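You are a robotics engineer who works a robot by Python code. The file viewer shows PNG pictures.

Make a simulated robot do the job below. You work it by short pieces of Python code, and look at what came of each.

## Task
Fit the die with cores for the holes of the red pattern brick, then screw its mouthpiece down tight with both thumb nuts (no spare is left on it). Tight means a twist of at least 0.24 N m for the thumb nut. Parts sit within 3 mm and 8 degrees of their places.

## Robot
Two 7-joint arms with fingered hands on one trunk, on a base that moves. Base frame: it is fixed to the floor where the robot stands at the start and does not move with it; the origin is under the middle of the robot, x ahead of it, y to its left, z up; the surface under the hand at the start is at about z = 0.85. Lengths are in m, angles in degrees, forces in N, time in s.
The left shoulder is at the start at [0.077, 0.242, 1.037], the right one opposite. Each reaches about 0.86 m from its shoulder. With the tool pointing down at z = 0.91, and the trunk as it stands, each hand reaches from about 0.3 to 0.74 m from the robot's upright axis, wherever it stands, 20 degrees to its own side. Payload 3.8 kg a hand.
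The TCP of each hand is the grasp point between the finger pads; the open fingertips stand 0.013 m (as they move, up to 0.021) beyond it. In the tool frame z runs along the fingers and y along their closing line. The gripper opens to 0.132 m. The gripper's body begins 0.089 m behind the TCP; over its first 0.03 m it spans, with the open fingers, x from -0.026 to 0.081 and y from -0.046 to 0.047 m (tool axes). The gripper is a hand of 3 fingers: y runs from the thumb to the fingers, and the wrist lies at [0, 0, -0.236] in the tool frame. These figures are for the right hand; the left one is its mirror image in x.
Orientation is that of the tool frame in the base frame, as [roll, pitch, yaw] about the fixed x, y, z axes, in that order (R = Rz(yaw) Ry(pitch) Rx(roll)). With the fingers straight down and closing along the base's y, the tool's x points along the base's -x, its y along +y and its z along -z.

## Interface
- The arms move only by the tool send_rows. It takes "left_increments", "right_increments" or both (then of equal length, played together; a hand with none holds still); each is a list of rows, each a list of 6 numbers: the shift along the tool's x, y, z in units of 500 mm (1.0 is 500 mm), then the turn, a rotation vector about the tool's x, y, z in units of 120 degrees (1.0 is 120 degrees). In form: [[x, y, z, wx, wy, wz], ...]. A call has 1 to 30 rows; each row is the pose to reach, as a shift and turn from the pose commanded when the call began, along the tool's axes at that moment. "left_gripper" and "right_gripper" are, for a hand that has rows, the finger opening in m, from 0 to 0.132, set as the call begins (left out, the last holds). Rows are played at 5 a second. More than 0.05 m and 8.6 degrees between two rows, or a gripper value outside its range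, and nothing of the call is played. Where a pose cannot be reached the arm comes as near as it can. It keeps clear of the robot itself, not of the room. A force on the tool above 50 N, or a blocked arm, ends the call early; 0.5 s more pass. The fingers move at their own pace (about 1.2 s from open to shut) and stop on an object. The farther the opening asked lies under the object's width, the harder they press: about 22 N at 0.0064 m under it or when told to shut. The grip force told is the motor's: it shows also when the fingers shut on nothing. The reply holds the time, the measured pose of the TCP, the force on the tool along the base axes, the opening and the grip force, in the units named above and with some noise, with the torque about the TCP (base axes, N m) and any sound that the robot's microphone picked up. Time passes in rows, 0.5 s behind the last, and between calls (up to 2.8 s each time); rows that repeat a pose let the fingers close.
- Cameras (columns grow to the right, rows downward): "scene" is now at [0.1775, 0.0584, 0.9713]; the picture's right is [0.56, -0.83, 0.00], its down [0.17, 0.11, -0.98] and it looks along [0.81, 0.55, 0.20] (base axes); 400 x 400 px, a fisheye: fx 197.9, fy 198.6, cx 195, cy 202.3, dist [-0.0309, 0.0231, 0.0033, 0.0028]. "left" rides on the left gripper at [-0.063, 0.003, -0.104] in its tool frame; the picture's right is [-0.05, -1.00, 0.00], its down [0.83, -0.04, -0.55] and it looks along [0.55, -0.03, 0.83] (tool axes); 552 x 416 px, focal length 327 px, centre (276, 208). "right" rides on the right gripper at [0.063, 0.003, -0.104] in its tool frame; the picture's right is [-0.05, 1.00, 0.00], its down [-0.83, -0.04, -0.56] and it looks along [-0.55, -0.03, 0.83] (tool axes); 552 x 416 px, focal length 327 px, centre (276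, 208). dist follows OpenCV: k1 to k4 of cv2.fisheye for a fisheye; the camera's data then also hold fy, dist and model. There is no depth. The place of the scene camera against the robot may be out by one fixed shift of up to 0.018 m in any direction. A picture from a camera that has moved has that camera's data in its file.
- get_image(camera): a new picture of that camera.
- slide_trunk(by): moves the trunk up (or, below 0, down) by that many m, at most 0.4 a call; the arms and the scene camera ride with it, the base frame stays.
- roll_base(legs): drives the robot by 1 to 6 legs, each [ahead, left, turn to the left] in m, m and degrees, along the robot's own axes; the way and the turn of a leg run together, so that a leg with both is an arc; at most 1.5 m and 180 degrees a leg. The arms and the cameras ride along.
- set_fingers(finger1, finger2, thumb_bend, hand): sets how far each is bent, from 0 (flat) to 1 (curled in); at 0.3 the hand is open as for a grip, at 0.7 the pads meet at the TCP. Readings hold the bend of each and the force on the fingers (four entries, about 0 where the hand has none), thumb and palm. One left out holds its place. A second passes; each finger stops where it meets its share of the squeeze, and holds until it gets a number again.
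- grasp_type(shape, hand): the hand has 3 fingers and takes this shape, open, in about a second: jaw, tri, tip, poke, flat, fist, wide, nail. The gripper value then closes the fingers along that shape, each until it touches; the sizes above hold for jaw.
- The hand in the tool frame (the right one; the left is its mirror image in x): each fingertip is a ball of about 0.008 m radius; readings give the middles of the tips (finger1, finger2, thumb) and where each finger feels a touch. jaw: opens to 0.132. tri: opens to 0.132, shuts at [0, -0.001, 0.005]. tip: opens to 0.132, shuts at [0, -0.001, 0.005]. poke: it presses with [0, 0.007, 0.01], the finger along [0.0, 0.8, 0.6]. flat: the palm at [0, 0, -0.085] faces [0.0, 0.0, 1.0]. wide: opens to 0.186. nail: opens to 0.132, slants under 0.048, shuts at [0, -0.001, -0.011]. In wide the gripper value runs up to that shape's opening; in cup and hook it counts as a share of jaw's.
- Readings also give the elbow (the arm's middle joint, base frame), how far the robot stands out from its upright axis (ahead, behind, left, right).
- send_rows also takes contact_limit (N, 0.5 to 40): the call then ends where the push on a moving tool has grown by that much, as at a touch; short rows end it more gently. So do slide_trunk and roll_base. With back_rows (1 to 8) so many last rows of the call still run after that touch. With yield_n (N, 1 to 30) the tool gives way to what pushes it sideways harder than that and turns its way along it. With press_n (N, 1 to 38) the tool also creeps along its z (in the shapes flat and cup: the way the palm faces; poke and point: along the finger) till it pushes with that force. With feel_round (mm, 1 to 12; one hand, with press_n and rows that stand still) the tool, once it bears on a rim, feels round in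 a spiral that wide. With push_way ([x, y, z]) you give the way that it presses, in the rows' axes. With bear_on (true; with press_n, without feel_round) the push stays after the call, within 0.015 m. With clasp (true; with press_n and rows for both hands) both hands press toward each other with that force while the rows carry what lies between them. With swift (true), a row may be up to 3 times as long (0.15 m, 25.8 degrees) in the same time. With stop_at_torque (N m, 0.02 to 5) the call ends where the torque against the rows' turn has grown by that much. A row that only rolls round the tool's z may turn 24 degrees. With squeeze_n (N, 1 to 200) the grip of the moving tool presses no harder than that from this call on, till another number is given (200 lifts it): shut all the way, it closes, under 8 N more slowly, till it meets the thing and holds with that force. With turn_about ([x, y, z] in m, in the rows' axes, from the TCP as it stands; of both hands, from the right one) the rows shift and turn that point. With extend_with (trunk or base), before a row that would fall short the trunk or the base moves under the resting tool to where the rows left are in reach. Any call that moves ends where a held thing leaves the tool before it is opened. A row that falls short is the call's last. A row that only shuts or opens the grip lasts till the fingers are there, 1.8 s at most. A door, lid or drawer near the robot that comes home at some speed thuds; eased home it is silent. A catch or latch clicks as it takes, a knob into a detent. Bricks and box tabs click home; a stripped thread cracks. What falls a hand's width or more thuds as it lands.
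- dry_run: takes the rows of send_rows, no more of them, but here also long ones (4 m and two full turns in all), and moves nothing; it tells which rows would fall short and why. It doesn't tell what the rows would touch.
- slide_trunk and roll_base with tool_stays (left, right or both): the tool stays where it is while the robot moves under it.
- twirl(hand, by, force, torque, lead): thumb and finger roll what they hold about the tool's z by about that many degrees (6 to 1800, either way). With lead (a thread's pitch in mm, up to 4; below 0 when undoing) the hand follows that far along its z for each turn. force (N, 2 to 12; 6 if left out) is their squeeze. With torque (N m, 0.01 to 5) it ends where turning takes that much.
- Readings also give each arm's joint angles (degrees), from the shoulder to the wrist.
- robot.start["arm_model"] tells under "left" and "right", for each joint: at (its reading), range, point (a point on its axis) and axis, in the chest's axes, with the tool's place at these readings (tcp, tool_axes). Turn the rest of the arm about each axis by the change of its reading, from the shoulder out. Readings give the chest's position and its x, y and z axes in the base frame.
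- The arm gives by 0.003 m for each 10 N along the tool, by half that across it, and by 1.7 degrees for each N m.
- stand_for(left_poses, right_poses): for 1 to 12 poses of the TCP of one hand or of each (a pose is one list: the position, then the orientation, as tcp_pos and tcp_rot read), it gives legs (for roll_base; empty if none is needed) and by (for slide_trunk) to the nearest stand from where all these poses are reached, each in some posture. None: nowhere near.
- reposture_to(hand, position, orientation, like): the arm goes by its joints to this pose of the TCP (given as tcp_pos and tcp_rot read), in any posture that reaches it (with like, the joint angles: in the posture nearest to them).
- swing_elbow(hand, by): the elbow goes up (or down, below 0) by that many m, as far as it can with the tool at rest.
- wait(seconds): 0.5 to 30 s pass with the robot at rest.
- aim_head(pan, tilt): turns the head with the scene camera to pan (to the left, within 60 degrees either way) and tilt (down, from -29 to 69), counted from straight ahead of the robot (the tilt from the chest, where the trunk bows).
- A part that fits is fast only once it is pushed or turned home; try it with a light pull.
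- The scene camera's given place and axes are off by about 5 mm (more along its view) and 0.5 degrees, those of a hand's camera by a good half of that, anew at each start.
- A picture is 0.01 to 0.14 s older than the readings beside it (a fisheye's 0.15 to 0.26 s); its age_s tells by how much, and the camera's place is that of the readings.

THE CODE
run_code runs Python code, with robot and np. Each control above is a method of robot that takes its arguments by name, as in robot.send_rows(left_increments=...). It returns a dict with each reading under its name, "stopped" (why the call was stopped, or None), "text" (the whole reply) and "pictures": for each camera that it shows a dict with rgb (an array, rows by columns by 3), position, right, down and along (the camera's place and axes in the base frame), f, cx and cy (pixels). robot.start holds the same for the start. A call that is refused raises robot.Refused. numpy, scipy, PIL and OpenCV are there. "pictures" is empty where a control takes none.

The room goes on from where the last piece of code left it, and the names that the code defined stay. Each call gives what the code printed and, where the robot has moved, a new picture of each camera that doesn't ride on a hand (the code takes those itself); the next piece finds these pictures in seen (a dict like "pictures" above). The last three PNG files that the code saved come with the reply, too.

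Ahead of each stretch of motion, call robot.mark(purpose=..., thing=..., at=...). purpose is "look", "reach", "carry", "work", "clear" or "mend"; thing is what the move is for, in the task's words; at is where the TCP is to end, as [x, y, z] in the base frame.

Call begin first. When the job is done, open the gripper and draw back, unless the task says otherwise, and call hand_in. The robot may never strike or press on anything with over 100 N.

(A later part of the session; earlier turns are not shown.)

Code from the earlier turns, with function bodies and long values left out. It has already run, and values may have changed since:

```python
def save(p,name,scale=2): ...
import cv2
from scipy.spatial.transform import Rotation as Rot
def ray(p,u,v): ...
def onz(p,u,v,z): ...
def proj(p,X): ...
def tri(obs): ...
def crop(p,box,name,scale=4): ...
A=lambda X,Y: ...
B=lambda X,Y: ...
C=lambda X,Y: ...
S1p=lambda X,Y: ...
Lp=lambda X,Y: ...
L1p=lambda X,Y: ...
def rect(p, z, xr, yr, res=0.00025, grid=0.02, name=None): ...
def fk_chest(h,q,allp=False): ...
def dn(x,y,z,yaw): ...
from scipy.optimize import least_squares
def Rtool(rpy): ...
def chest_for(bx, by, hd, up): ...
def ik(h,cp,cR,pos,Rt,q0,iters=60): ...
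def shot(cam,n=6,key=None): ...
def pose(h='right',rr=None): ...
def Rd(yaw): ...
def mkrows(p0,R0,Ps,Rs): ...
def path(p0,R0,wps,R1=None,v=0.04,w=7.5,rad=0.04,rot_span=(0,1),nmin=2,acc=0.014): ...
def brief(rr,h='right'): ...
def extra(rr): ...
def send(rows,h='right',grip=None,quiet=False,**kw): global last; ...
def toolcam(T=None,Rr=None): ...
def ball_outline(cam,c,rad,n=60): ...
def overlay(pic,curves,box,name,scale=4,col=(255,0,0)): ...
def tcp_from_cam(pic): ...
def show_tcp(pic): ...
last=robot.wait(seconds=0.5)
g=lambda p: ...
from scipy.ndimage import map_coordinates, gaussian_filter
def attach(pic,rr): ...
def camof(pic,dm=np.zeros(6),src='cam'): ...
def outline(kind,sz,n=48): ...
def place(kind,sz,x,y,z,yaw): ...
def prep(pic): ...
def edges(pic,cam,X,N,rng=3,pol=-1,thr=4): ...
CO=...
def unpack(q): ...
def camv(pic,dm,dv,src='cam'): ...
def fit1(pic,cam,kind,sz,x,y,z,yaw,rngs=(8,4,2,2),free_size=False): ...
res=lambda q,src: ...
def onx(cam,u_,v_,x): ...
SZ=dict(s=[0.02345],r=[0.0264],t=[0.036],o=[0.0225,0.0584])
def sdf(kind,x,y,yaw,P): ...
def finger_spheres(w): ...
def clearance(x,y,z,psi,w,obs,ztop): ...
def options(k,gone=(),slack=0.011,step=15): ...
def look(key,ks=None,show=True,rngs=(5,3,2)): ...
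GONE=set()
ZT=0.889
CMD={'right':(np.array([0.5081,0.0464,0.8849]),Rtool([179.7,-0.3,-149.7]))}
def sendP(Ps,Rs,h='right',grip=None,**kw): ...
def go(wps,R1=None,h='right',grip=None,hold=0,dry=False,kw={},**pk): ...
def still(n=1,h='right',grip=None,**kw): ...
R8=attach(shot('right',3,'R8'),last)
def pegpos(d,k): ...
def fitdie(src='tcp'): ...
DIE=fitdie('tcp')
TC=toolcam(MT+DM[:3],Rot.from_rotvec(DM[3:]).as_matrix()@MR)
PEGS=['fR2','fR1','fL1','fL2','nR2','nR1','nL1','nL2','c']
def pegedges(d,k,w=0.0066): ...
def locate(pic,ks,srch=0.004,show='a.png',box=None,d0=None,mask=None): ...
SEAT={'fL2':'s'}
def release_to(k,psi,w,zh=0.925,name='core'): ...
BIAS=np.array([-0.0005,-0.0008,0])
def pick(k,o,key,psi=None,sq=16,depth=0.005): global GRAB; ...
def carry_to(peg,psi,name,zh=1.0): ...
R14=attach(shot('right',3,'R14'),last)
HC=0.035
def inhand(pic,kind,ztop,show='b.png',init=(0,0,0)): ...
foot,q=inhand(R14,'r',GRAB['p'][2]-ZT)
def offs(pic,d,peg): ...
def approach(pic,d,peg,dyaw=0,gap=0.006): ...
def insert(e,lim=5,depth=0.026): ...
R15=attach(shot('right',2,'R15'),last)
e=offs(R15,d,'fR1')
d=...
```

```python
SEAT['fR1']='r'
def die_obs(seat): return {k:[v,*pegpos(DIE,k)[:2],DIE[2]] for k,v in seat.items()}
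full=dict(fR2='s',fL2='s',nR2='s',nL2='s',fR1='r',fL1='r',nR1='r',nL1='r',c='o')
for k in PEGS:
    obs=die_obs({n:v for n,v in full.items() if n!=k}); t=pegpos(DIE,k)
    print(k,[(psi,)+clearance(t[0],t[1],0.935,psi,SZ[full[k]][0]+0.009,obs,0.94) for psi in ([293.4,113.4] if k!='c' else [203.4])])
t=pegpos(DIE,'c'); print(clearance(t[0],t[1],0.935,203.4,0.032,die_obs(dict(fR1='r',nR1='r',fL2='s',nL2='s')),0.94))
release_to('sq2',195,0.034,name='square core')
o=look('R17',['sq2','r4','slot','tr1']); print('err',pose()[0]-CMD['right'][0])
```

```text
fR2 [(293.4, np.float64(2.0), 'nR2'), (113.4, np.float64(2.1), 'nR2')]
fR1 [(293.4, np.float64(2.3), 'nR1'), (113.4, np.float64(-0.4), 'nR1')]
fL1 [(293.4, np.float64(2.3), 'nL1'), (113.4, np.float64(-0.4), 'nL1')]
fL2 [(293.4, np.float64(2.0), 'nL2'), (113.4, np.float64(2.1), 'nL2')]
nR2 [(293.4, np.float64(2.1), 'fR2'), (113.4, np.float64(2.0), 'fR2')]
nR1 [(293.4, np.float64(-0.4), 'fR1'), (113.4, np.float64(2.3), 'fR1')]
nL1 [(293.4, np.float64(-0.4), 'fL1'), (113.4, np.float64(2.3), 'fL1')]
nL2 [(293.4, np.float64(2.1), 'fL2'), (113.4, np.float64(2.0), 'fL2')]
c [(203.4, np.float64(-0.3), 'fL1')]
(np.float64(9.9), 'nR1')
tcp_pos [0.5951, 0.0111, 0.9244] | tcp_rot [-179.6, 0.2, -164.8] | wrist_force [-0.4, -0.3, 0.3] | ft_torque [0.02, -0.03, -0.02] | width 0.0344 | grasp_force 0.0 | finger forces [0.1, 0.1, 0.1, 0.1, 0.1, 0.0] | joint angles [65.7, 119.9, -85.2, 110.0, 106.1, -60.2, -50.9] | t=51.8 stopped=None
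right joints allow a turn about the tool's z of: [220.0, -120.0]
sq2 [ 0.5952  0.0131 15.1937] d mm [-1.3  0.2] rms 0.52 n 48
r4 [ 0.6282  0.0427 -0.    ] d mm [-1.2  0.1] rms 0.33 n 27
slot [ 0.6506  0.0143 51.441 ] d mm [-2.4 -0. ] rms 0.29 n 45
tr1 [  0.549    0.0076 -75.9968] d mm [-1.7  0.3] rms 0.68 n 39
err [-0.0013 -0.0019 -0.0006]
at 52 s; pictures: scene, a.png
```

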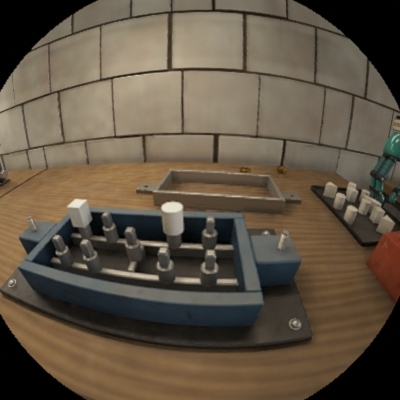

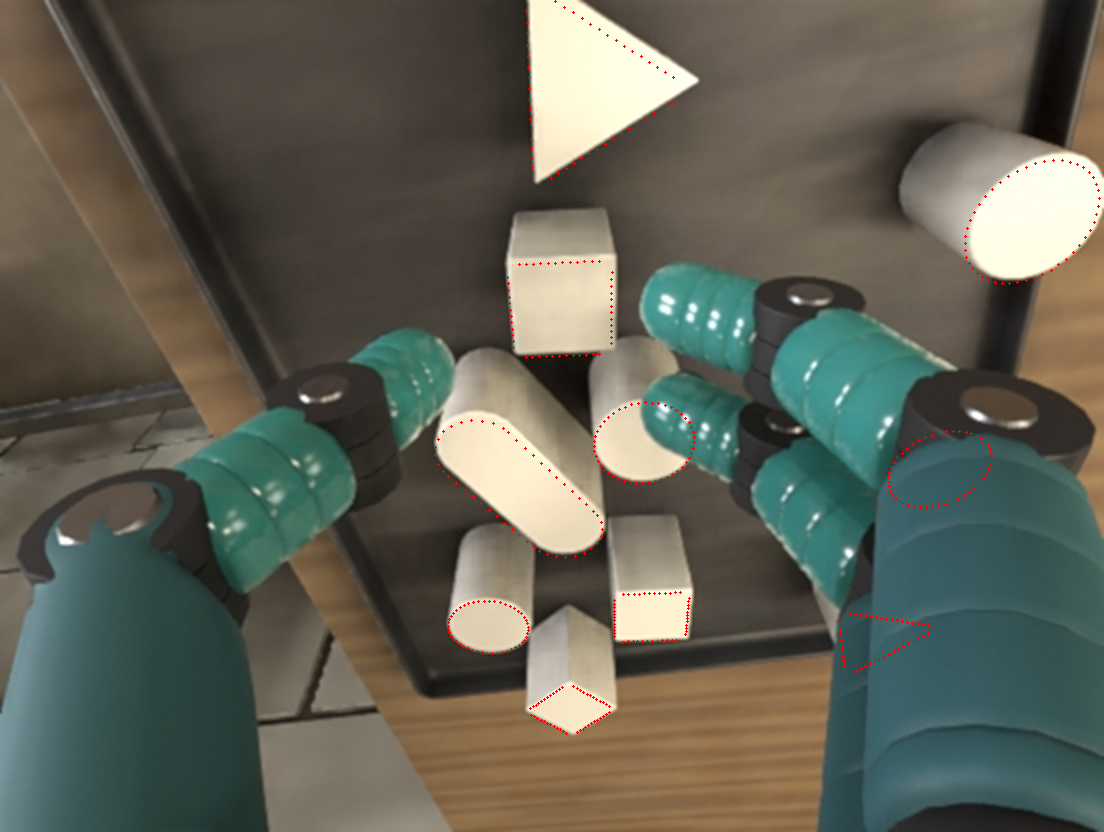

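```python
def pick(k,o,key,psi=None,sq=16,depth=0.005,tol=0.0028):
    x,y,yaw=o[k][0][:3]; p,Rm=pose(); p0,R0=CMD['right']
    want=np.array([x,y,ZT-depth])-Rm@BIAS
    cur=Rot.from_matrix(Rm).as_euler('xyz',degrees=True)[2]
    if CO[k][0]!='r': psi=cur+((yaw-cur+45)%90-45)
    elif psi is None: psi=cur
    Rt=Rd(psi); Rcmd=R0@Rot.from_rotvec(0.6*Rot.from_matrix(Rm.T@Rt).as_rotvec()).as_matrix()
    t=want-0.55*(p-p0)
    go([np.r_[t[:2],p0[2]-0.012],t],Rcmd,v=0.015,rad=0.01,rot_span=(0,0.5),kw=dict(contact_limit=5))
    if last['stopped']: look(key,[k]); return False
    CO[k][1:3]=[x,y]
    o2=look(key,[k],rngs=(6,3,2),show=False); p,Rm=pose()
    if k not in o2: print('not found'); look(key); return False
    rel=Rm.T@(np.r_[o2[k][0][:2],ZT]-p); print('rel',rel*1000)
    if np.abs(rel[:2]-BIAS[:2]).max()>tol or o2[k][2][2].sum()<20: print('off'); look(key); return False
    return grab(k,sq)
def grab(k,sq=16):
    global GRAB
    still(1,grip=0.0,squeeze_n=sq); print(last['right_fingertips'],last.get('right_touch'))
    GRAB=dict(k=k,p=pose()[0],R=pose()[1]); GONE.add(k)
    ff=last['right_finger forces']
    return 0.013<last['right_width']<0.027 and min(ff[0],ff[1])>1.5 and ff[4]>5
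ok=pick('sq2',o,'R18'); print(ok)
if ok:
    carry_to('nL2',293.5,'square core'); print(last['right_fingertips'],last.get('right_touch'))
    pic=attach(shot('right',3,'R19'),last)
    d=locate(pic,['fL1','nL1']); foot,q=inhand(pic,'s',GRAB['p'][2]-ZT); print('foot-peg',offs(pic,d,'nL2')*1000)
```

```text
tcp_pos [0.5943, 0.0136, 0.8846] | tcp_rot [179.9, 0.0, -164.9] | wrist_force [0.4, -0.2, 0.3] | ft_torque [-0.01, 0.03, 0.05] | width 0.0344 | grasp_force 0.0 | finger forces [0.0, 0.1, 0.0, 0.0, 0.1, 0.0] | joint angles [62.6, 116.2, -87.9, 109.1, 104.2, -53.9, -49.7] | t=53.9 stopped=None
right joints allow a turn about the tool's z of: [220.0, -120.0]
sq2 [ 0.5959  0.0136 14.7577] d mm [0.7 0.5] rms 0.40 n 48
rel [-1.5372 -0.396  -4.4007]
tcp_pos [0.5945, 0.0135, 0.8847] | tcp_rot [179.9, 0.0, -164.9] | wrist_force [0.4, -0.1, -0.3] | ft_torque [0.03, -0.03, 0.02] | width 0.0206 | grasp_force 15.9 | finger forces [5.0, 5.6, 0.0, 0.0, 11.0, 0.0] | joint angles [62.6, 116.3, -87.9, 109.2, 104.2, -53.9, -49.7] | t=55.0 stopped=None
right joints allow a turn about the tool's z of: [220.0, -120.0]
[[0.012, 0.0182, 0.004], [-0.0116, 0.0182, 0.0047], [0.0003, -0.017, 0.0044]] [[0.0096, 0.0129, 0.0051], [-0.0117, 0.0127, 0.0048], [0.0, -0.0116, 0.0038]]
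True
tcp_pos [0.1965, 0.5125, 0.997] | tcp_rot [-179.6, -0.2, -66.6] | wrist_force [0.7, 0.5, -0.9] | ft_torque [-0.01, 0.03, -0.04] | width 0.0179 | grasp_force 16.4 | finger forces [4.1, 11.3, 0.1, 0.0, 12.4, 0.0] | joint angles [101.5, 25.1, -71.3, 86.0, 93.8, -92.8, -69.1] | t=59.6 stopped=None
right joints allow a turn about the tool's z of: [240.0, -100.0]
[[0.0118, 0.0107, 0.0024], [-0.0116, 0.0188, 0.0048], [0.0004, -0.0154, 0.003]] [[0.0066, 0.0098, 0.003], [-0.0107, 0.014, 0.0049], [-0.0008, -0.0093, 0.0029]]
die [ 0.2653  0.4382 23.5079  0.9251] w 0.0073 rms 0.26 n 48/48
top [-5.0078  1.7262] foot [-3.3902 -0.3378] yaw 8.9 rms 0.42 n 38 6
foot-peg [-2.6084  1.8456 41.1778]
at 60 s; pictures: scene, a.png, b.png
```

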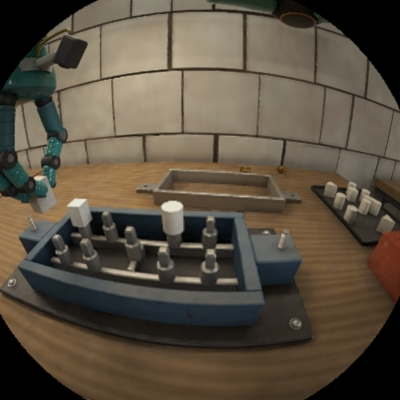

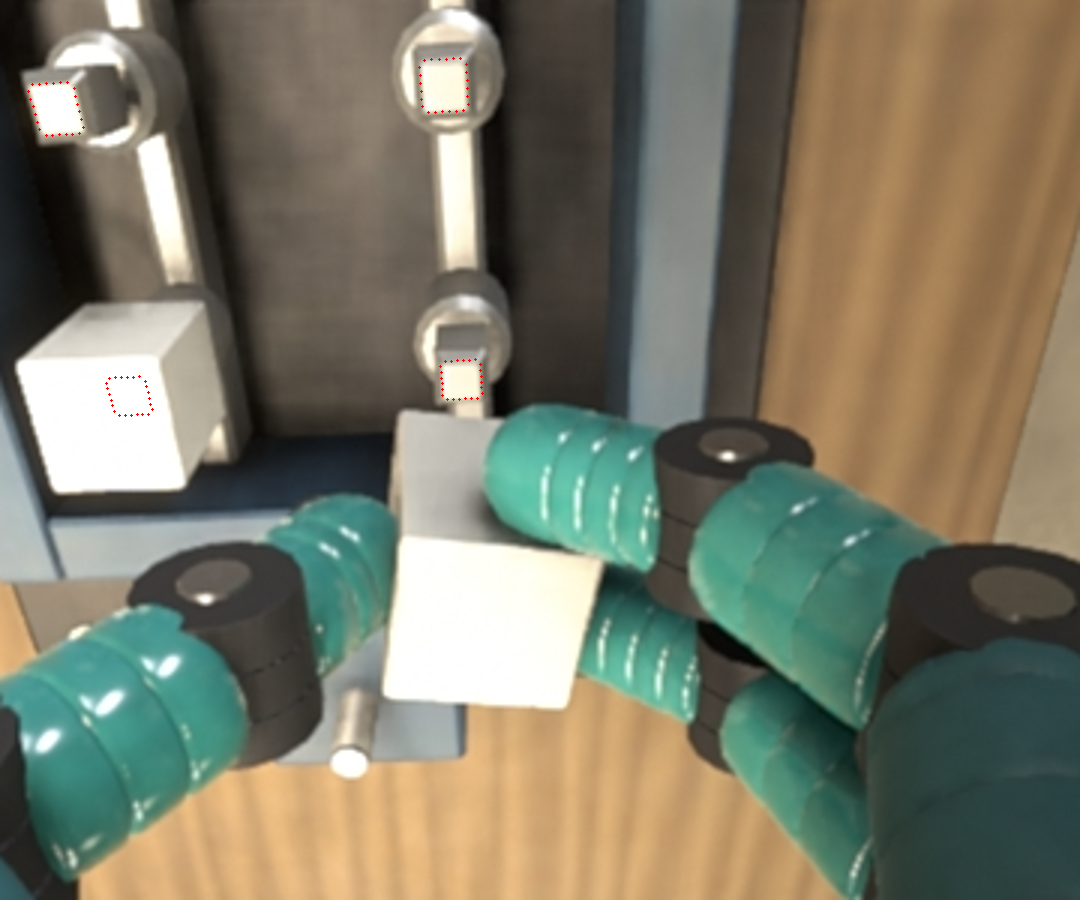

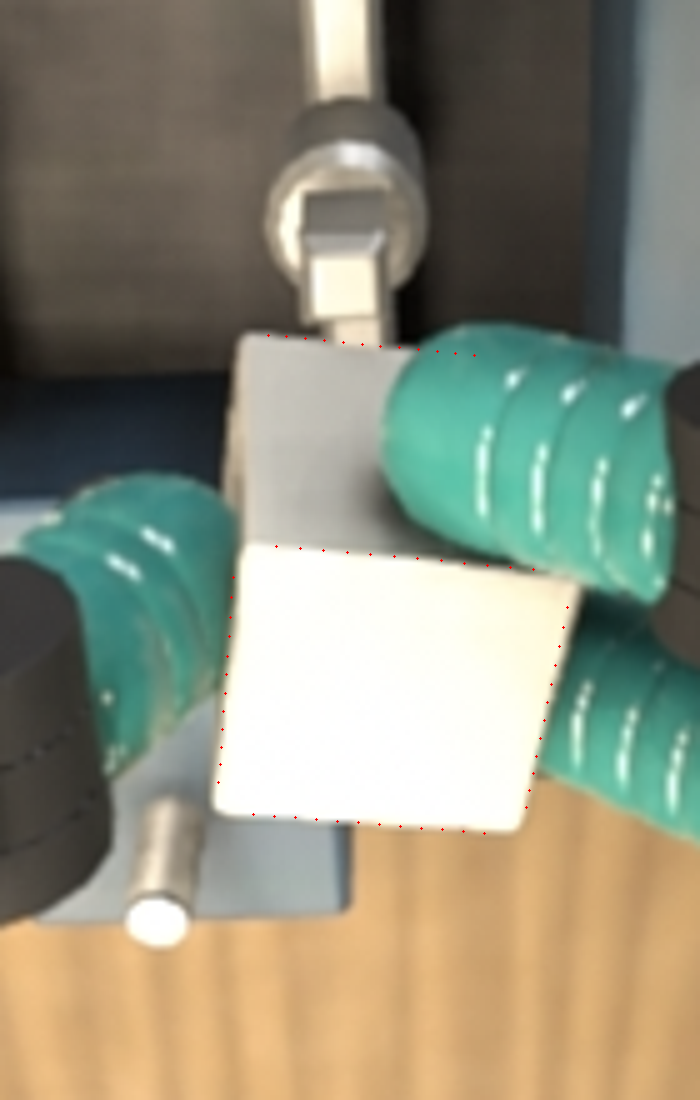

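```python
cor=np.array([(244,544),(581,577),(519,831),(217,808),(244,335)])/5+[205,70]
w=0.02345+0.0002; ztop=GRAB['p'][2]-ZT
Pm=np.array([[1,-1,0],[1,1,0],[-1,1,0],[-1,-1,0],[1,-1,1]])*[w/2,w/2,HC]
for zs in (0.0005,0.005):
    o_=least_squares(lambda q:np.r_[(proj(TC,Rot.from_rotvec(q[3:]).apply(Pm)+q[:3])-cor).ravel()/0.4,(q[2]-ztop)/zs],[0,0,-0.005,0,0,0])
    Rcore=Rot.from_rotvec(o_.x[3:]); print(ztop,o_.x[:3],np.degrees(o_.x[3:]),o_.cost,'foot',Rcore.apply([0,0,HC])+o_.x[:3])
```

```text
-0.0042999999999999705 [-0.0048  0.002  -0.0046] [ 3.1775  2.0013 10.5555] 2.3395032242500693 foot [-0.0034  0.0002  0.0304]
-0.0042999999999999705 [-0.0047  0.002  -0.0047] [ 3.1548  1.9823 10.5425] 2.1109635031534255 foot [-0.0033  0.0002  0.0302]
at 60 s; pictures: none, as the robot has not moved
```

```python
def inhand6(pic,kind,q0,ztop,show='b.png'):
    """full pose of a square core from its top edges, near bottom edge and near-left upright edge"""
    w=SZ[kind][0]+0.0003; prep(pic); P2,N2=outline(kind,[w]); n=len(P2)
    vis=N2[:,0]>0.5; t=np.linspace(0.5,0.95,10)
    Pm=np.r_[np.c_[P2,np.zeros(n)],np.c_[P2[vis],np.full(vis.sum(),HC)],np.c_[np.full(10,w/2),np.full(10,-w/2),t*HC]]
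    Tm=np.r_[np.cross(np.c_[N2,np.zeros(n)],[0,0,1]),np.cross(np.c_[N2[vis],np.zeros(vis.sum())],[0,0,1]),np.tile([0,0,1.],(10,1))]
    Nm=np.r_[np.c_[N2,np.zeros(n)],np.tile([0.3,0,1.],(vis.sum(),1)),np.tile([0,-1.,0],(10,1))]
    f_=pic['rgb'].astype(float); teal=cv2.dilate(((f_[...,1]-f_[...,0])>18).astype(np.uint8),np.ones((2,2),np.uint8))
    q=np.array(q0,float); W=lambda q,P:Rot.from_rotvec(q[3:]).apply(P)+q[:3]
    for rg in (6,4,2,1.5):
        uv=proj(TC,W(q,Pm)); tt=proj(TC,W(q,Pm+Tm*1e-4))-uv; tt/=np.linalg.norm(tt,axis=1)[:,None]; nn=np.stack([tt[:,1],-tt[:,0]],1)
        nn*=np.sign(np.sum(nn*(proj(TC,W(q,Pm+Nm*1e-4))-uv),1))[:,None]
        s=np.arange(-rg-0.5,rg+0.51,0.25); Q=uv[:,None]+s[None,:,None]*nn[:,None]-0.5
        G=map_coordinates(pic['g'],[Q[...,1],Q[...,0]],order=3); D=-(G[:,4:]-G[:,:-4]); i=D.argmax(1)
        E=uv+s[2:-2][i][:,None]*nn; ui=E.astype(int); ok=(D.max(1)>4)&(i>0)&(i<D.shape[1]-1)&(teal[ui[:,1],ui[:,0]]==0)
        o=least_squares(lambda q:np.r_[np.sum((proj(TC,W(q,Pm))-E)*nn,1)[ok],(q[2]-ztop)/0.0004],q,loss='soft_l1',f_scale=0.3,x_scale=[1e-3]*3+[0.03]*3); q=o.x
    if show: overlay(pic,[proj(TC,W(q,Pm))],(205,70,345,290),show,5)
    ft=W(q,[0,0,HC]); print('top',q[:3]*1000,'rot',np.degrees(q[3:]),'foot',ft*1000,'rms %.2f n %d'%(np.sqrt(np.mean(o.fun**2)),ok.sum()))
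    return ft,q
foot,q6=inhand6(pic,'s',o_.x,ztop,show=None)
def approach6(pic,d,peg,q6,psi,gap=0.006):
    Rm=tcp_from_cam(pic)[1]; p0,R0=CMD['right']; err=pic['tp']-p0
    Rw=Rd(psi-23.45+d[2]*0.5+23.45*0.5)@Rot.from_rotvec(q6[3:]).as_matrix().T
    R1=Rot.from_rotvec(0.5*Rot.from_matrix(R0@Rm.T).as_rotvec()).as_matrix()@Rw
    t=pegpos(d,peg)+[0,0,gap]-Rw@foot-0.55*err
    return go([t+[0,0,0.015],t],R1,v=0.02,rad=0.012,acc=0.008,rot_span=(0,0.7))
def core_err(pic,q6,psi): return np.degrees(Rot.from_matrix(tcp_from_cam(pic)[1]@Rot.from_rotvec(q6[3:]).as_matrix()@Rd(psi).T).as_rotvec())
approach6(pic,d,'nL2',q6,293.45); print(last['right_fingertips'])
pic=attach(shot('right',2,'R20'),last); d=locate(pic,['nL1','fL1']); foot,q6=inhand6(pic,'s',q6,ztop); e=offs(pic,d,'nL2'); ce=core_err(pic,q6,293.45); print('foot-peg',e*1000,'rot err',ce)
if np.hypot(*e[:2])<0.004 and np.abs(ce).max()<2.5:
    robot.mark(purpose="work",thing="square core (onto its peg)",at=[float(x) for x in pegpos(DIE,'nL2')+[0,0,0.01]])
    insert(e); print(last['right_fingertips'])
    pic=attach(shot('right',2,'R21'),last); d=locate(pic,['nL1'],show='c.png'); print('foot-peg',offs(pic,d,'nL2')*1000)
```

```text
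top [-4.0138  1.9804 -5.8582] rot [ 4.4223  1.9343 11.1003] foot [-2.5802 -0.5869 29.0181] rms 0.61 n 59
tcp_pos [0.2017, 0.5121, 0.9604] | tcp_rot [175.9, 2.4, -55.6] | wrist_force [-0.2, 0.1, -1.0] | ft_torque [0.01, 0.01, 0.02] | width 0.0173 | grasp_force 15.7 | finger forces [3.8, 11.5, 0.1, 0.0, 12.0, 0.1] | joint angles [95.6, 26.4, -70.9, 86.2, 92.6, -88.8, -82.9] | t=60.9 stopped=None
right joints allow a turn about the tool's z of: [290.0, -80.0]
[[0.0118, 0.0108, 0.004], [-0.0116, 0.0188, 0.0048], [0.0004, -0.0154, 0.003]]
die [ 0.266   0.439  23.5043  0.925 ] w 0.0072 rms 0.37 n 42/48
top [-3.9571  2.1428 -5.6125] rot [ 5.3569  0.4955 11.6814] foot [-3.3248 -1.0714 29.2338] rms 0.51 n 59
foot-peg [-0.7165  0.7352  6.3018] rot err [ 1.9085 -0.2729 -0.8848]
tcp_pos [0.203, 0.5115, 0.9353] | tcp_rot [176.1, 2.5, -55.7] | wrist_force [-1.0, 1.6, 0.7] | ft_torque [0.0, -0.02, -0.02] | width 0.0159 | grasp_force 15.6 | finger forces [2.8, 13.3, 0.0, 0.0, 13.6, 0.0] | joint angles [93.7, 26.0, -73.0, 86.1, 90.9, -86.2, -83.4] | t=63.2 stopped=stopped in row 9 (right hand): the force on the tool changed by as much as was asked; the commanded pose now lies on the row's line, as far along as the tool got
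right joints allow a turn about the tool's z of: [260.0, -80.0] stopped in row 9 (right hand): the force on the tool changed by as much as was asked; the commanded pose now lies on the row's line, as far along as the tool got
[[0.0118, 0.0108, 0.004], [-0.0116, 0.0188, 0.0048], [0.0004, -0.0154, 0.003]]
die [ 0.2649  0.4395 23.4497  0.925 ] w 0.0071 rms 0.44 n 23/24
foot-peg [  1.5864  -0.3403 -18.7666]
at 63 s; pictures: scene, a.png, b.png, c.png
```

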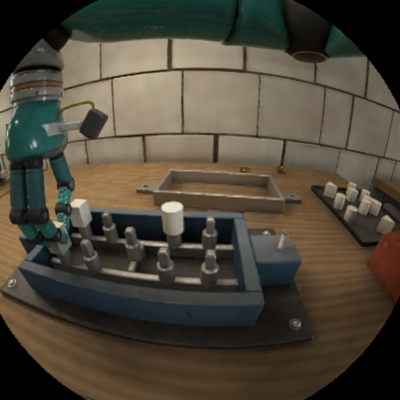

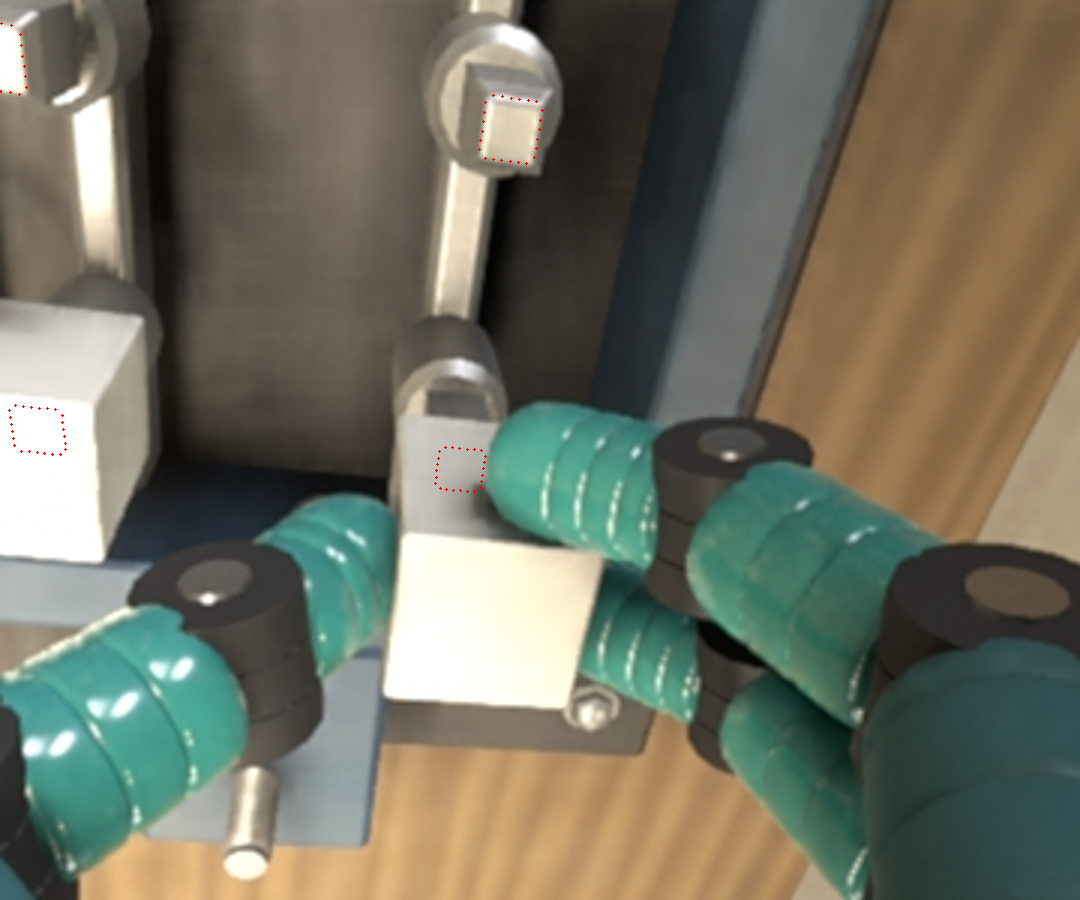

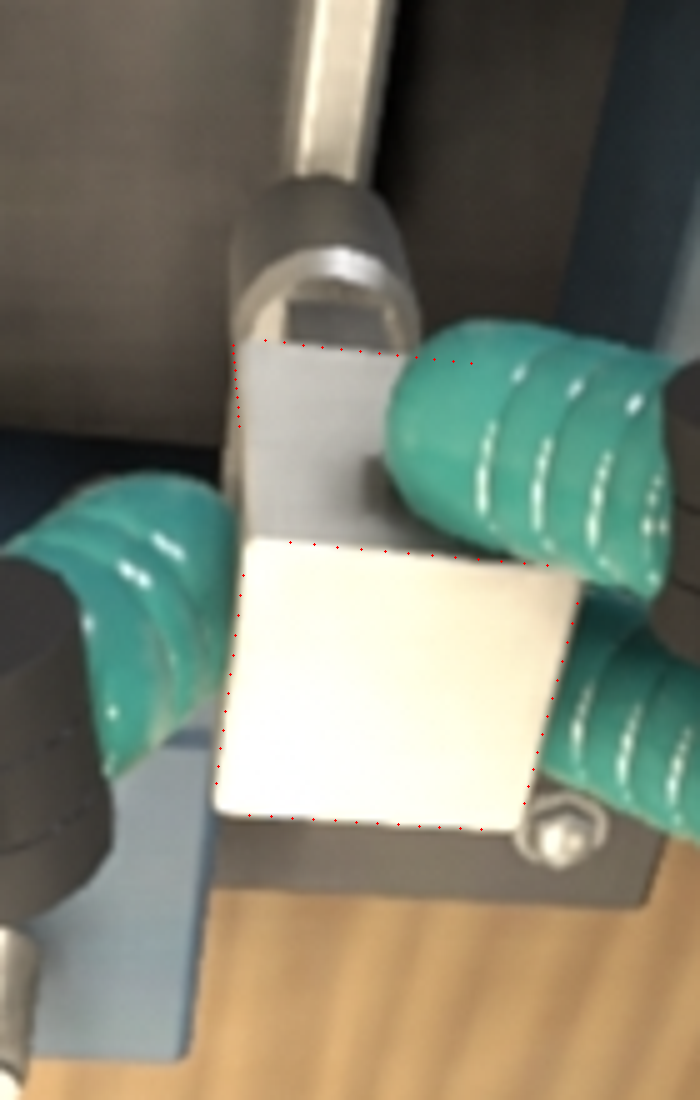

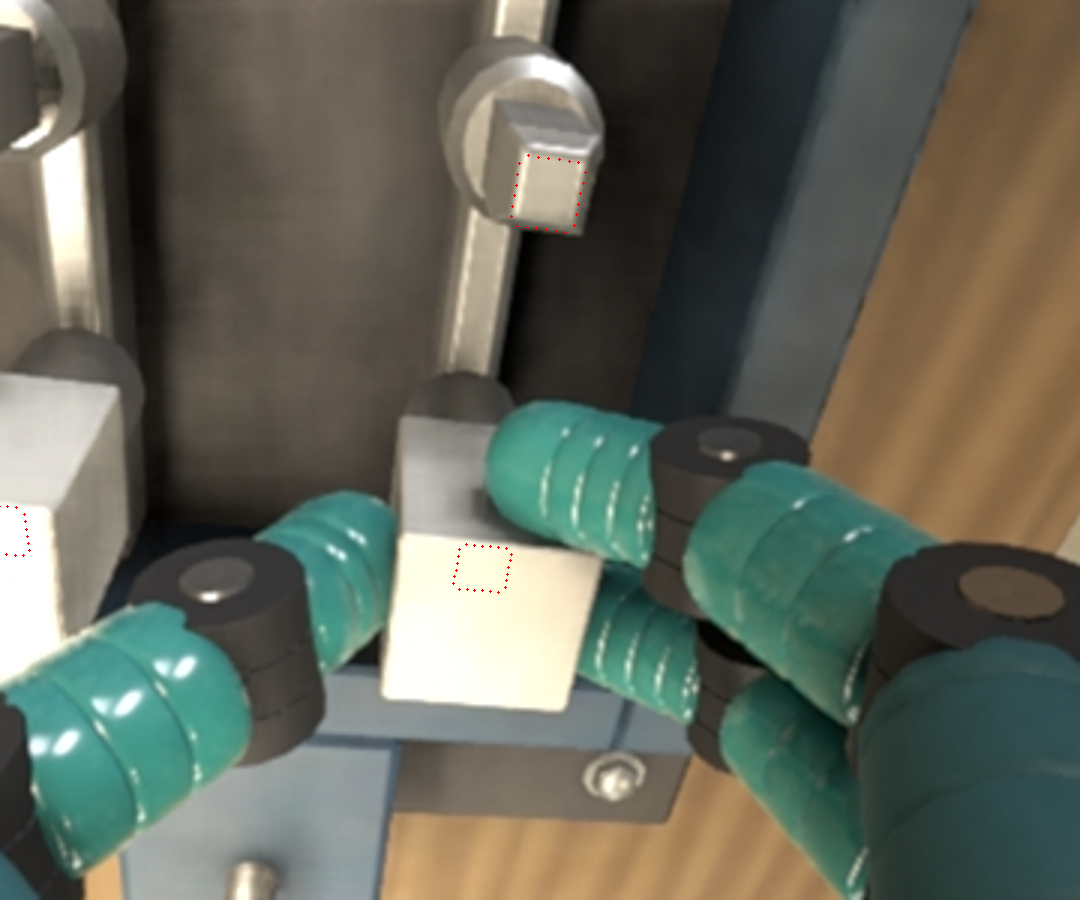

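```python
SEAT['nL2']='s'
CO['slot'][1:]=[0.6525,0.0144,51.3]
print(options('r4',GONE,step=5))
def release_to(k,psi,w0,w,zh=0.925,name='core'):
    kind,x,y,yaw=CO[k]; p0,R0=CMD['right']
    robot.mark(purpose="clear",thing="seated core",at=[float(p0[0]),float(p0[1]),0.985])
    still(1,grip=w0,quiet=True)
    robot.mark(purpose="reach",thing=name,at=[float(x),float(y),0.885])
    wp=[[p0[0],p0[1],1.005],[x-0.02,y+0.04,0.985],[x,y,zh]]
    return go(wp,Rd(psi),rad=0.05,rot_span=(0.1,0.92),grip=None if abs(w-w0)<1e-6 else w)
release_to('r4',148,0.036,0.036,name='round core')
o=look('R22',['r4','slot','sq3','r1','r2']); print('err',pose()[0]-CMD['right'][0])
S_=shot('scene',3); crop(S_,(10,170,310,300),'c.png',5)
```

```text
[(90, np.float64(-17.7), 'slot'), (95, np.float64(-15.1), 'slot'), (100, np.float64(-12.1), 'slot'), (105, np.float64(-9.4), 'slot'), (110, np.float64(-6.6), 'slot'), (115, np.float64(-4.2), 'slot'), (120, np.float64(-1.7), 'slot'), (125, np.float64(0.8), 'slot'), (130, np.float64(3.4), 'slot'), (135, np.float64(5.9), 'slot'), (140, np.float64(7.9), 'sq3'), (145, np.float64(9.4), 'sq3'), (150, np.float64(11.2), 'slot'), (155, np.float64(8.2), 'slot'), (160, np.float64(5.1), 'slot'), (165, np.float64(1.9), 'slot'), (170, np.float64(-1.2), 'slot'), (175, np.float64(-4.3), 'slot'), (180, np.float64(-7.2), 'slot'), (185, np.float64(-8.8), 'slot'), (190, np.float64(-9.4), 'slot'), (195, np.float64(-11.2), 'slot'), (200, np.float64(-12.9), 'slot'), (205, np.float64(-14.2), 'slot'), (210, np.float64(-15.4), 'slot'), (215, np.float64(-16.3), 'slot'), (220, np.float64(-17.0), 'slot'), (225, np.float64(-17.5), 'slot'), (230, np.float64(-17.7), 'slot'), (235, np.float64(-17.6), 'slot'), (240, np.float64(-17.3), 'slot'), (245, np.float64(-16.7), 'slot'), (250, np.float64(-15.9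), 'slot'), (255, np.float64(-14.1), 'slot'), (260, np.float64(-11.6), 'slot'), (265, np.float64(-8.9), 'slot'), (270, np.float64(-6.2), 'slot'), (275, np.float64(-3.1), 'slot'), (280, np.float64(-0.2), 'slot'), (285, np.float64(2.6), 'slot'), (290, np.float64(5.2), 'slot'), (295, np.float64(7.7), 'sq3')]
tcp_pos [0.6304, 0.0413, 0.9285] | tcp_rot [-179.4, -0.1, 148.1] | wrist_force [-0.2, -0.1, -0.2] | ft_torque [0.03, 0.01, 0.02] | width 0.0366 | grasp_force 0.0 | finger forces [0.1, 0.1, 0.0, 0.0, 0.0, 0.0] | joint angles [60.7, 112.3, -76.3, 100.4, 107.5, -65.3, -5.1] | t=70.2 stopped=None
right joints allow a turn about the tool's z of: [170.0, -160.0]
r2 [0.6203 0.1255 0.    ] d mm [-0.5  2.3] rms 0.44 n 25
r4 [0.6285 0.0442 0.    ] d mm [-0.8  1.5] rms 0.59 n 44
slot [ 0.6519  0.0157 51.7677] d mm [-0.6  1.3] rms 0.42 n 35
err [ 0.0011 -0.0014  0.0035]
at 70 s; pictures: scene, a.png, c.png
```

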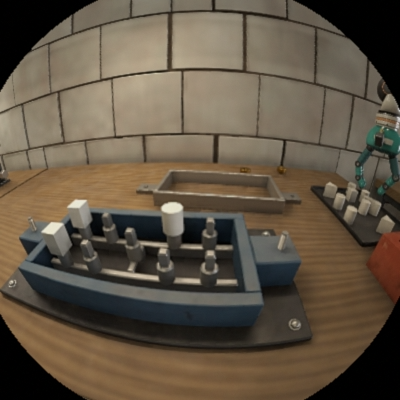

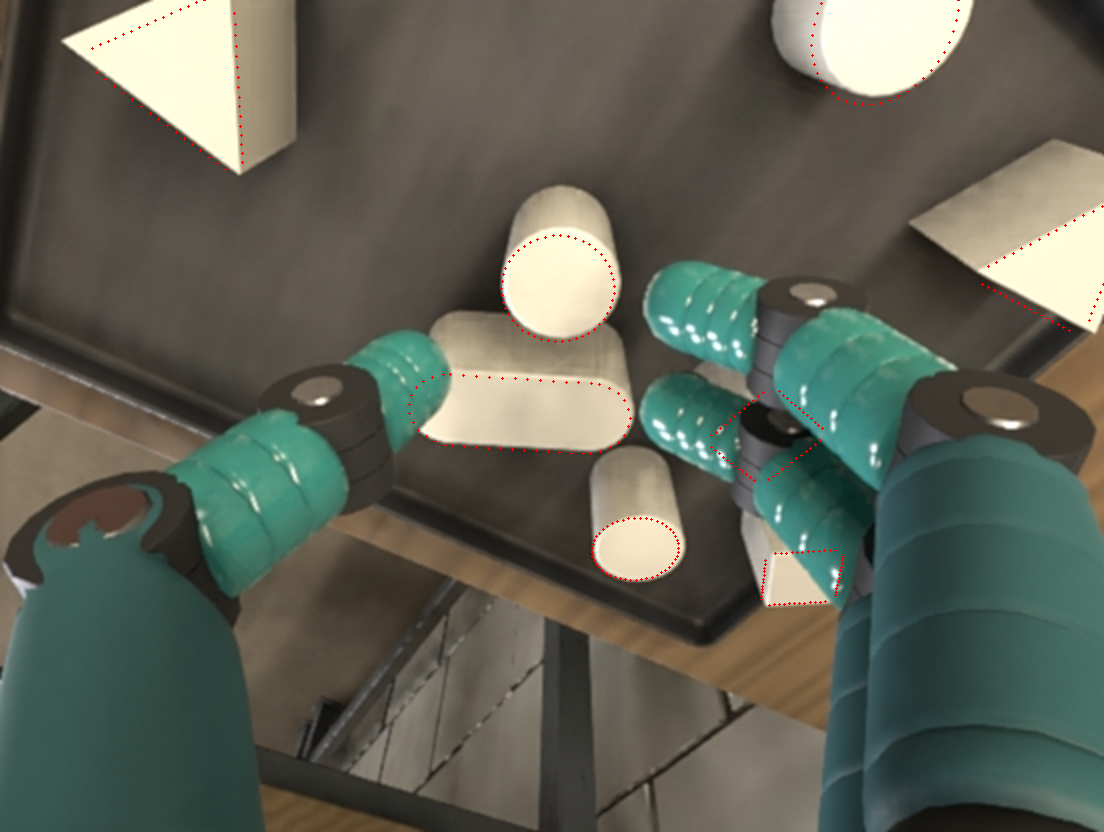

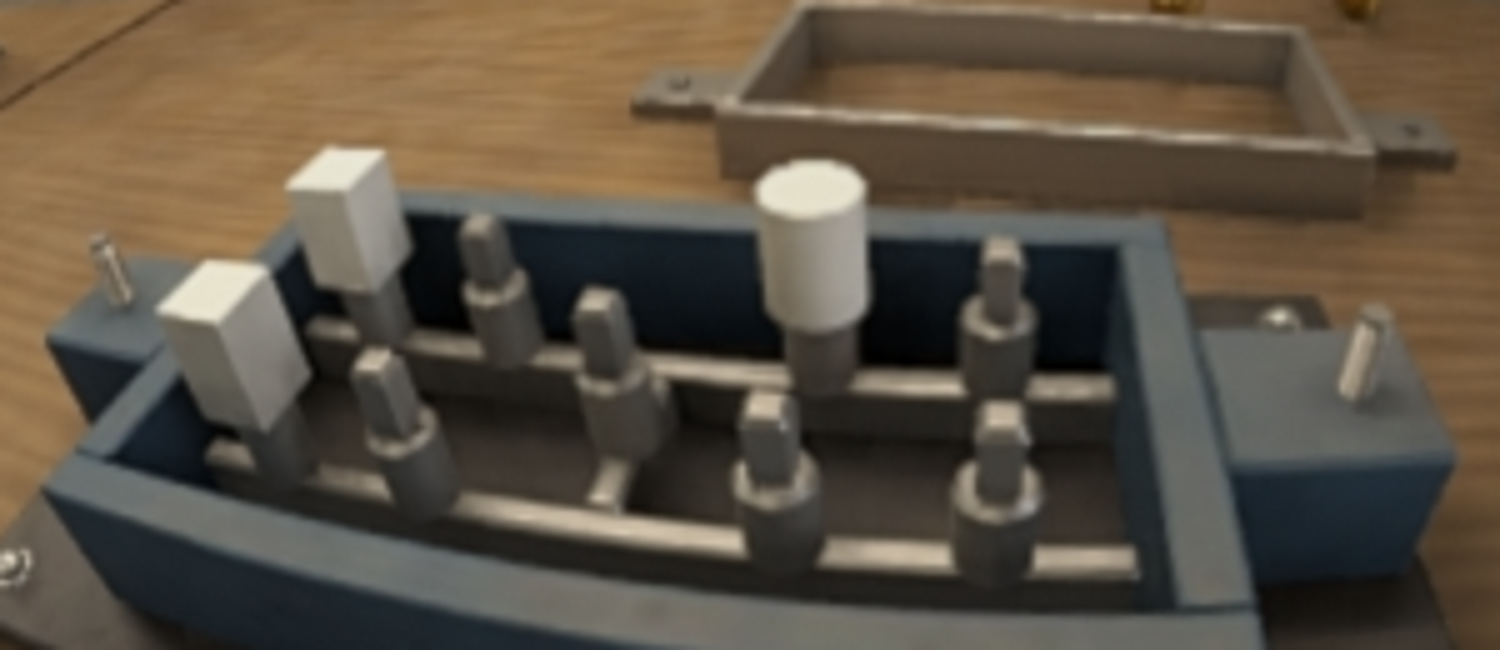

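```python
def grab(k,sq=16):
    global GRAB
    still(1,grip=dict(s=0.019,r=0.018,o=0.0175)[CO[k][0]],squeeze_n=sq); print(last['right_fingertips'],last.get('right_touch'))
    GRAB=dict(k=k,p=pose()[0],R=pose()[1]); GONE.add(k)
    ff=last['right_finger forces']
    return 0.013<last['right_width']<0.027 and min(ff[0],ff[1])>1.0 and ff[4]>4
BIAS=np.array([0.0,-0.0008,0])
ok=pick('r4',o,'R23'); print(ok)
if ok:
    carry_to('nR1',272,'round core'); print(last['right_fingertips'],last.get('right_touch'))
    pic=attach(shot('right',3,'R24'),last)
    d=locate(pic,['nR2','fR2']); foot,q=inhand(pic,'r',GRAB['p'][2]-ZT); print('foot-peg',offs(pic,d,'nR1')*1000)
```

```text
tcp_pos [0.632, 0.047, 0.8826] | tcp_rot [-179.9, 0.2, 148.1] | wrist_force [0.4, 0.2, 0.8] | ft_torque [0.02, -0.02, 0.0] | width 0.0366 | grasp_force 0.1 | finger forces [0.0, 0.0, 0.1, 0.1, 0.0, 0.0] | joint angles [57.4, 108.2, -78.2, 99.4, 104.8, -59.1, -3.2] | t=72.3 stopped=None
right joints allow a turn about the tool's z of: [170.0, -160.0]
r4 [0.6287 0.0445 0.    ] d mm [0.2 0.2] rms 0.41 n 46
rel [ 1.4301 -3.9131 -6.3982]
off
sq3 [ 0.6956  0.0665 15.8076] d mm [-0.3  1.8] rms 0.21 n 21
sq4 [ 0.7526  0.0524 59.4313] d mm [0.4 1.7] rms 0.45 n 18
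r2 [0.6204 0.1253 0.    ] d mm [-0.4  2.1] rms 0.78 n 13
r4 [0.6287 0.0445 0.    ] d mm [0.2 0.2] rms 0.41 n 46
r5 [0.7122 0.0158 0.    ] d mm [-0.   1.8] rms 0.58 n 44
slot [ 0.6515  0.0158 51.7607] d mm [-1.   1.4] rms 0.41 n 42
tr1 [  0.5496   0.0084 -76.5133] d mm [-1.1  1.1] rms 0.07 n 21
False
at 72 s; pictures: scene, a.png
```

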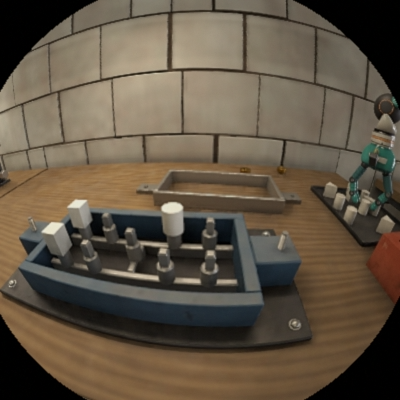

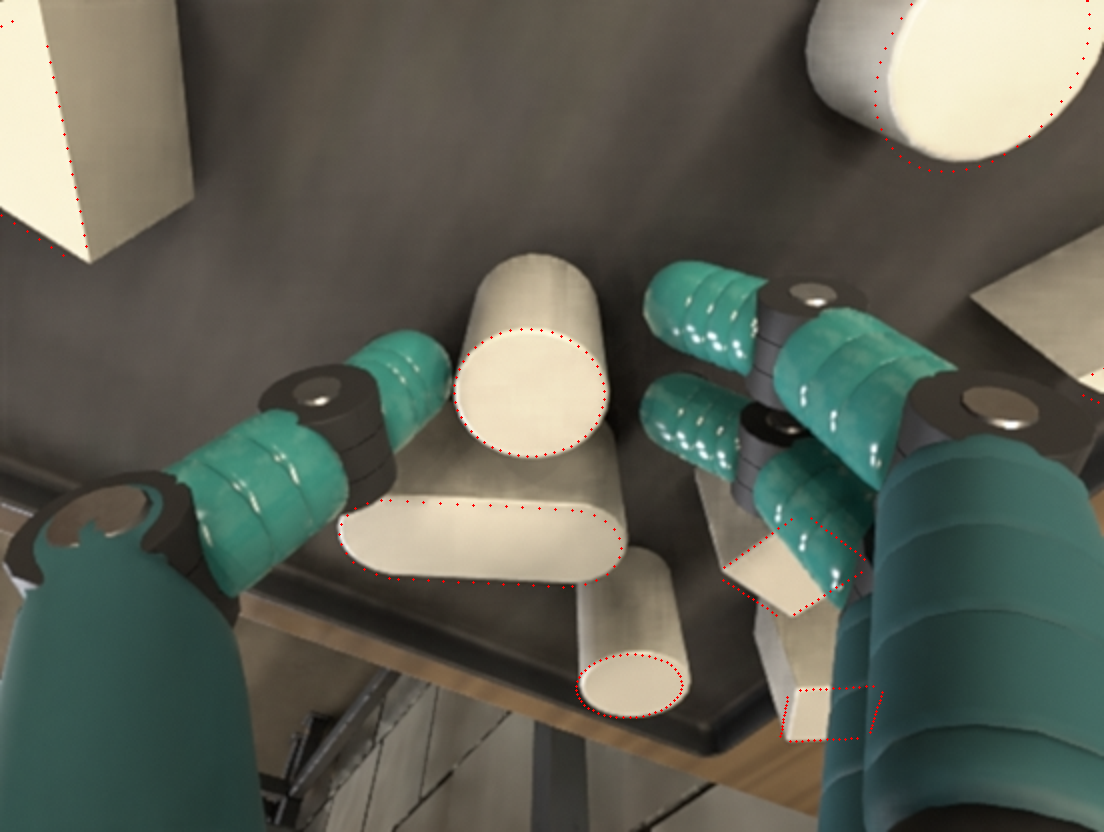

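```python
def recentre(k,key):
    o2=look(key,[k],rngs=(6,3,2),show=False); p,Rm=pose(); rel=Rm.T@(np.r_[o2[k][0][:2],ZT]-p); p0,R0=CMD['right']
    t=p0+Rm@np.r_[(rel-BIAS)[:2],0]; sendP([t],[R0])
    o2=look(key,[k],rngs=(6,3,2),show=False); p,Rm=pose(); rel=Rm.T@(np.r_[o2[k][0][:2],ZT]-p); print('rel',rel*1000)
    return np.abs(rel[:2]-BIAS[:2]).max()<0.0025
ok=recentre('r4','R23b') and grab('r4'); print(ok)
if ok:
    carry_to('nR1',272,'round core'); print(last['right_fingertips'],last.get('right_touch'))
    pic=attach(shot('right',3,'R24'),last)
    d=locate(pic,['nR2','fR2']); foot,q=inhand(pic,'r',GRAB['p'][2]-ZT); print('foot-peg',offs(pic,d,'nR1')*1000)
```

```text
r4 [0.6287 0.0444 0.    ] d mm [0.2 0.2] rms 0.41 n 46
tcp_pos [0.6286, 0.0455, 0.8832] | tcp_rot [-179.9, 0.2, 148.2] | wrist_force [-0.7, 0.1, 0.2] | ft_torque [0.01, -0.06, -0.01] | width 0.0366 | grasp_force 0.0 | finger forces [0.0, 0.0, 0.0, 0.0, 0.0, 0.0] | joint angles [57.3, 108.6, -78.2, 100.0, 104.8, -58.9, -3.0] | t=73.0 stopped=None
right joints allow a turn about the tool's z of: [170.0, -160.0]
r4 [ 0.6271  0.0439 -0.    ] d mm [-1.4 -0.3] rms 0.30 n 46
rel [ 0.391  -2.1847 -5.7976]
tcp_pos [0.6286, 0.0451, 0.8834] | tcp_rot [-179.9, 0.2, 148.1] | wrist_force [0.3, -0.7, -0.4] | ft_torque [-0.04, -0.01, -0.03] | width 0.0214 | grasp_force 9.8 | finger forces [3.0, 5.1, 0.1, 0.0, 8.4, 0.1] | joint angles [57.3, 108.8, -78.2, 100.2, 104.7, -58.9, -2.9] | t=74.3 stopped=None
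right joints allow a turn about the tool's z of: [170.0, -160.0]
[[0.0123, 0.0159, 0.0035], [-0.0117, 0.017, 0.0049], [0.0007, -0.0187, 0.0024]] [[0.0074, 0.012, 0.0034], [-0.0076, 0.0117, 0.0048], [-0.0016, -0.013, 0.0041]]
True
tcp_pos [0.2575, 0.3833, 1.0015] | tcp_rot [180.0, -0.5, -87.7] | wrist_force [1.2, 0.0, -0.9] | ft_torque [0.02, 0.04, 0.0] | width 0.0197 | grasp_force 5.7 | finger forces [1.5, 3.5, 0.1, 0.0, 4.3, 0.1] | joint angles [94.0, 48.1, -67.4, 117.3, 96.5, -93.1, -40.6] | t=79.2 stopped=None
right joints allow a turn about the tool's z of: [210.0, -130.0]
[[0.0123, 0.0159, 0.0035], [-0.0117, 0.017, 0.0049], [-0.0001, -0.0195, 0.0044]] [[0.0067, 0.0107, 0.0041], [-0.0077, 0.0117, 0.0049], [-0.0003, -0.0138, 0.0038]]
die [ 0.2664  0.4381 23.2779  0.9255] w 0.0070 rms 0.33 n 47/48
top [-0.3565 -1.0866] foot [-0.1121 -0.946 ] yaw 0.0 rms 0.29 n 45 13
foot-peg [ 1.7858  1.5553 46.638 ]
at 79 s; pictures: scene, a.png, b.png
```

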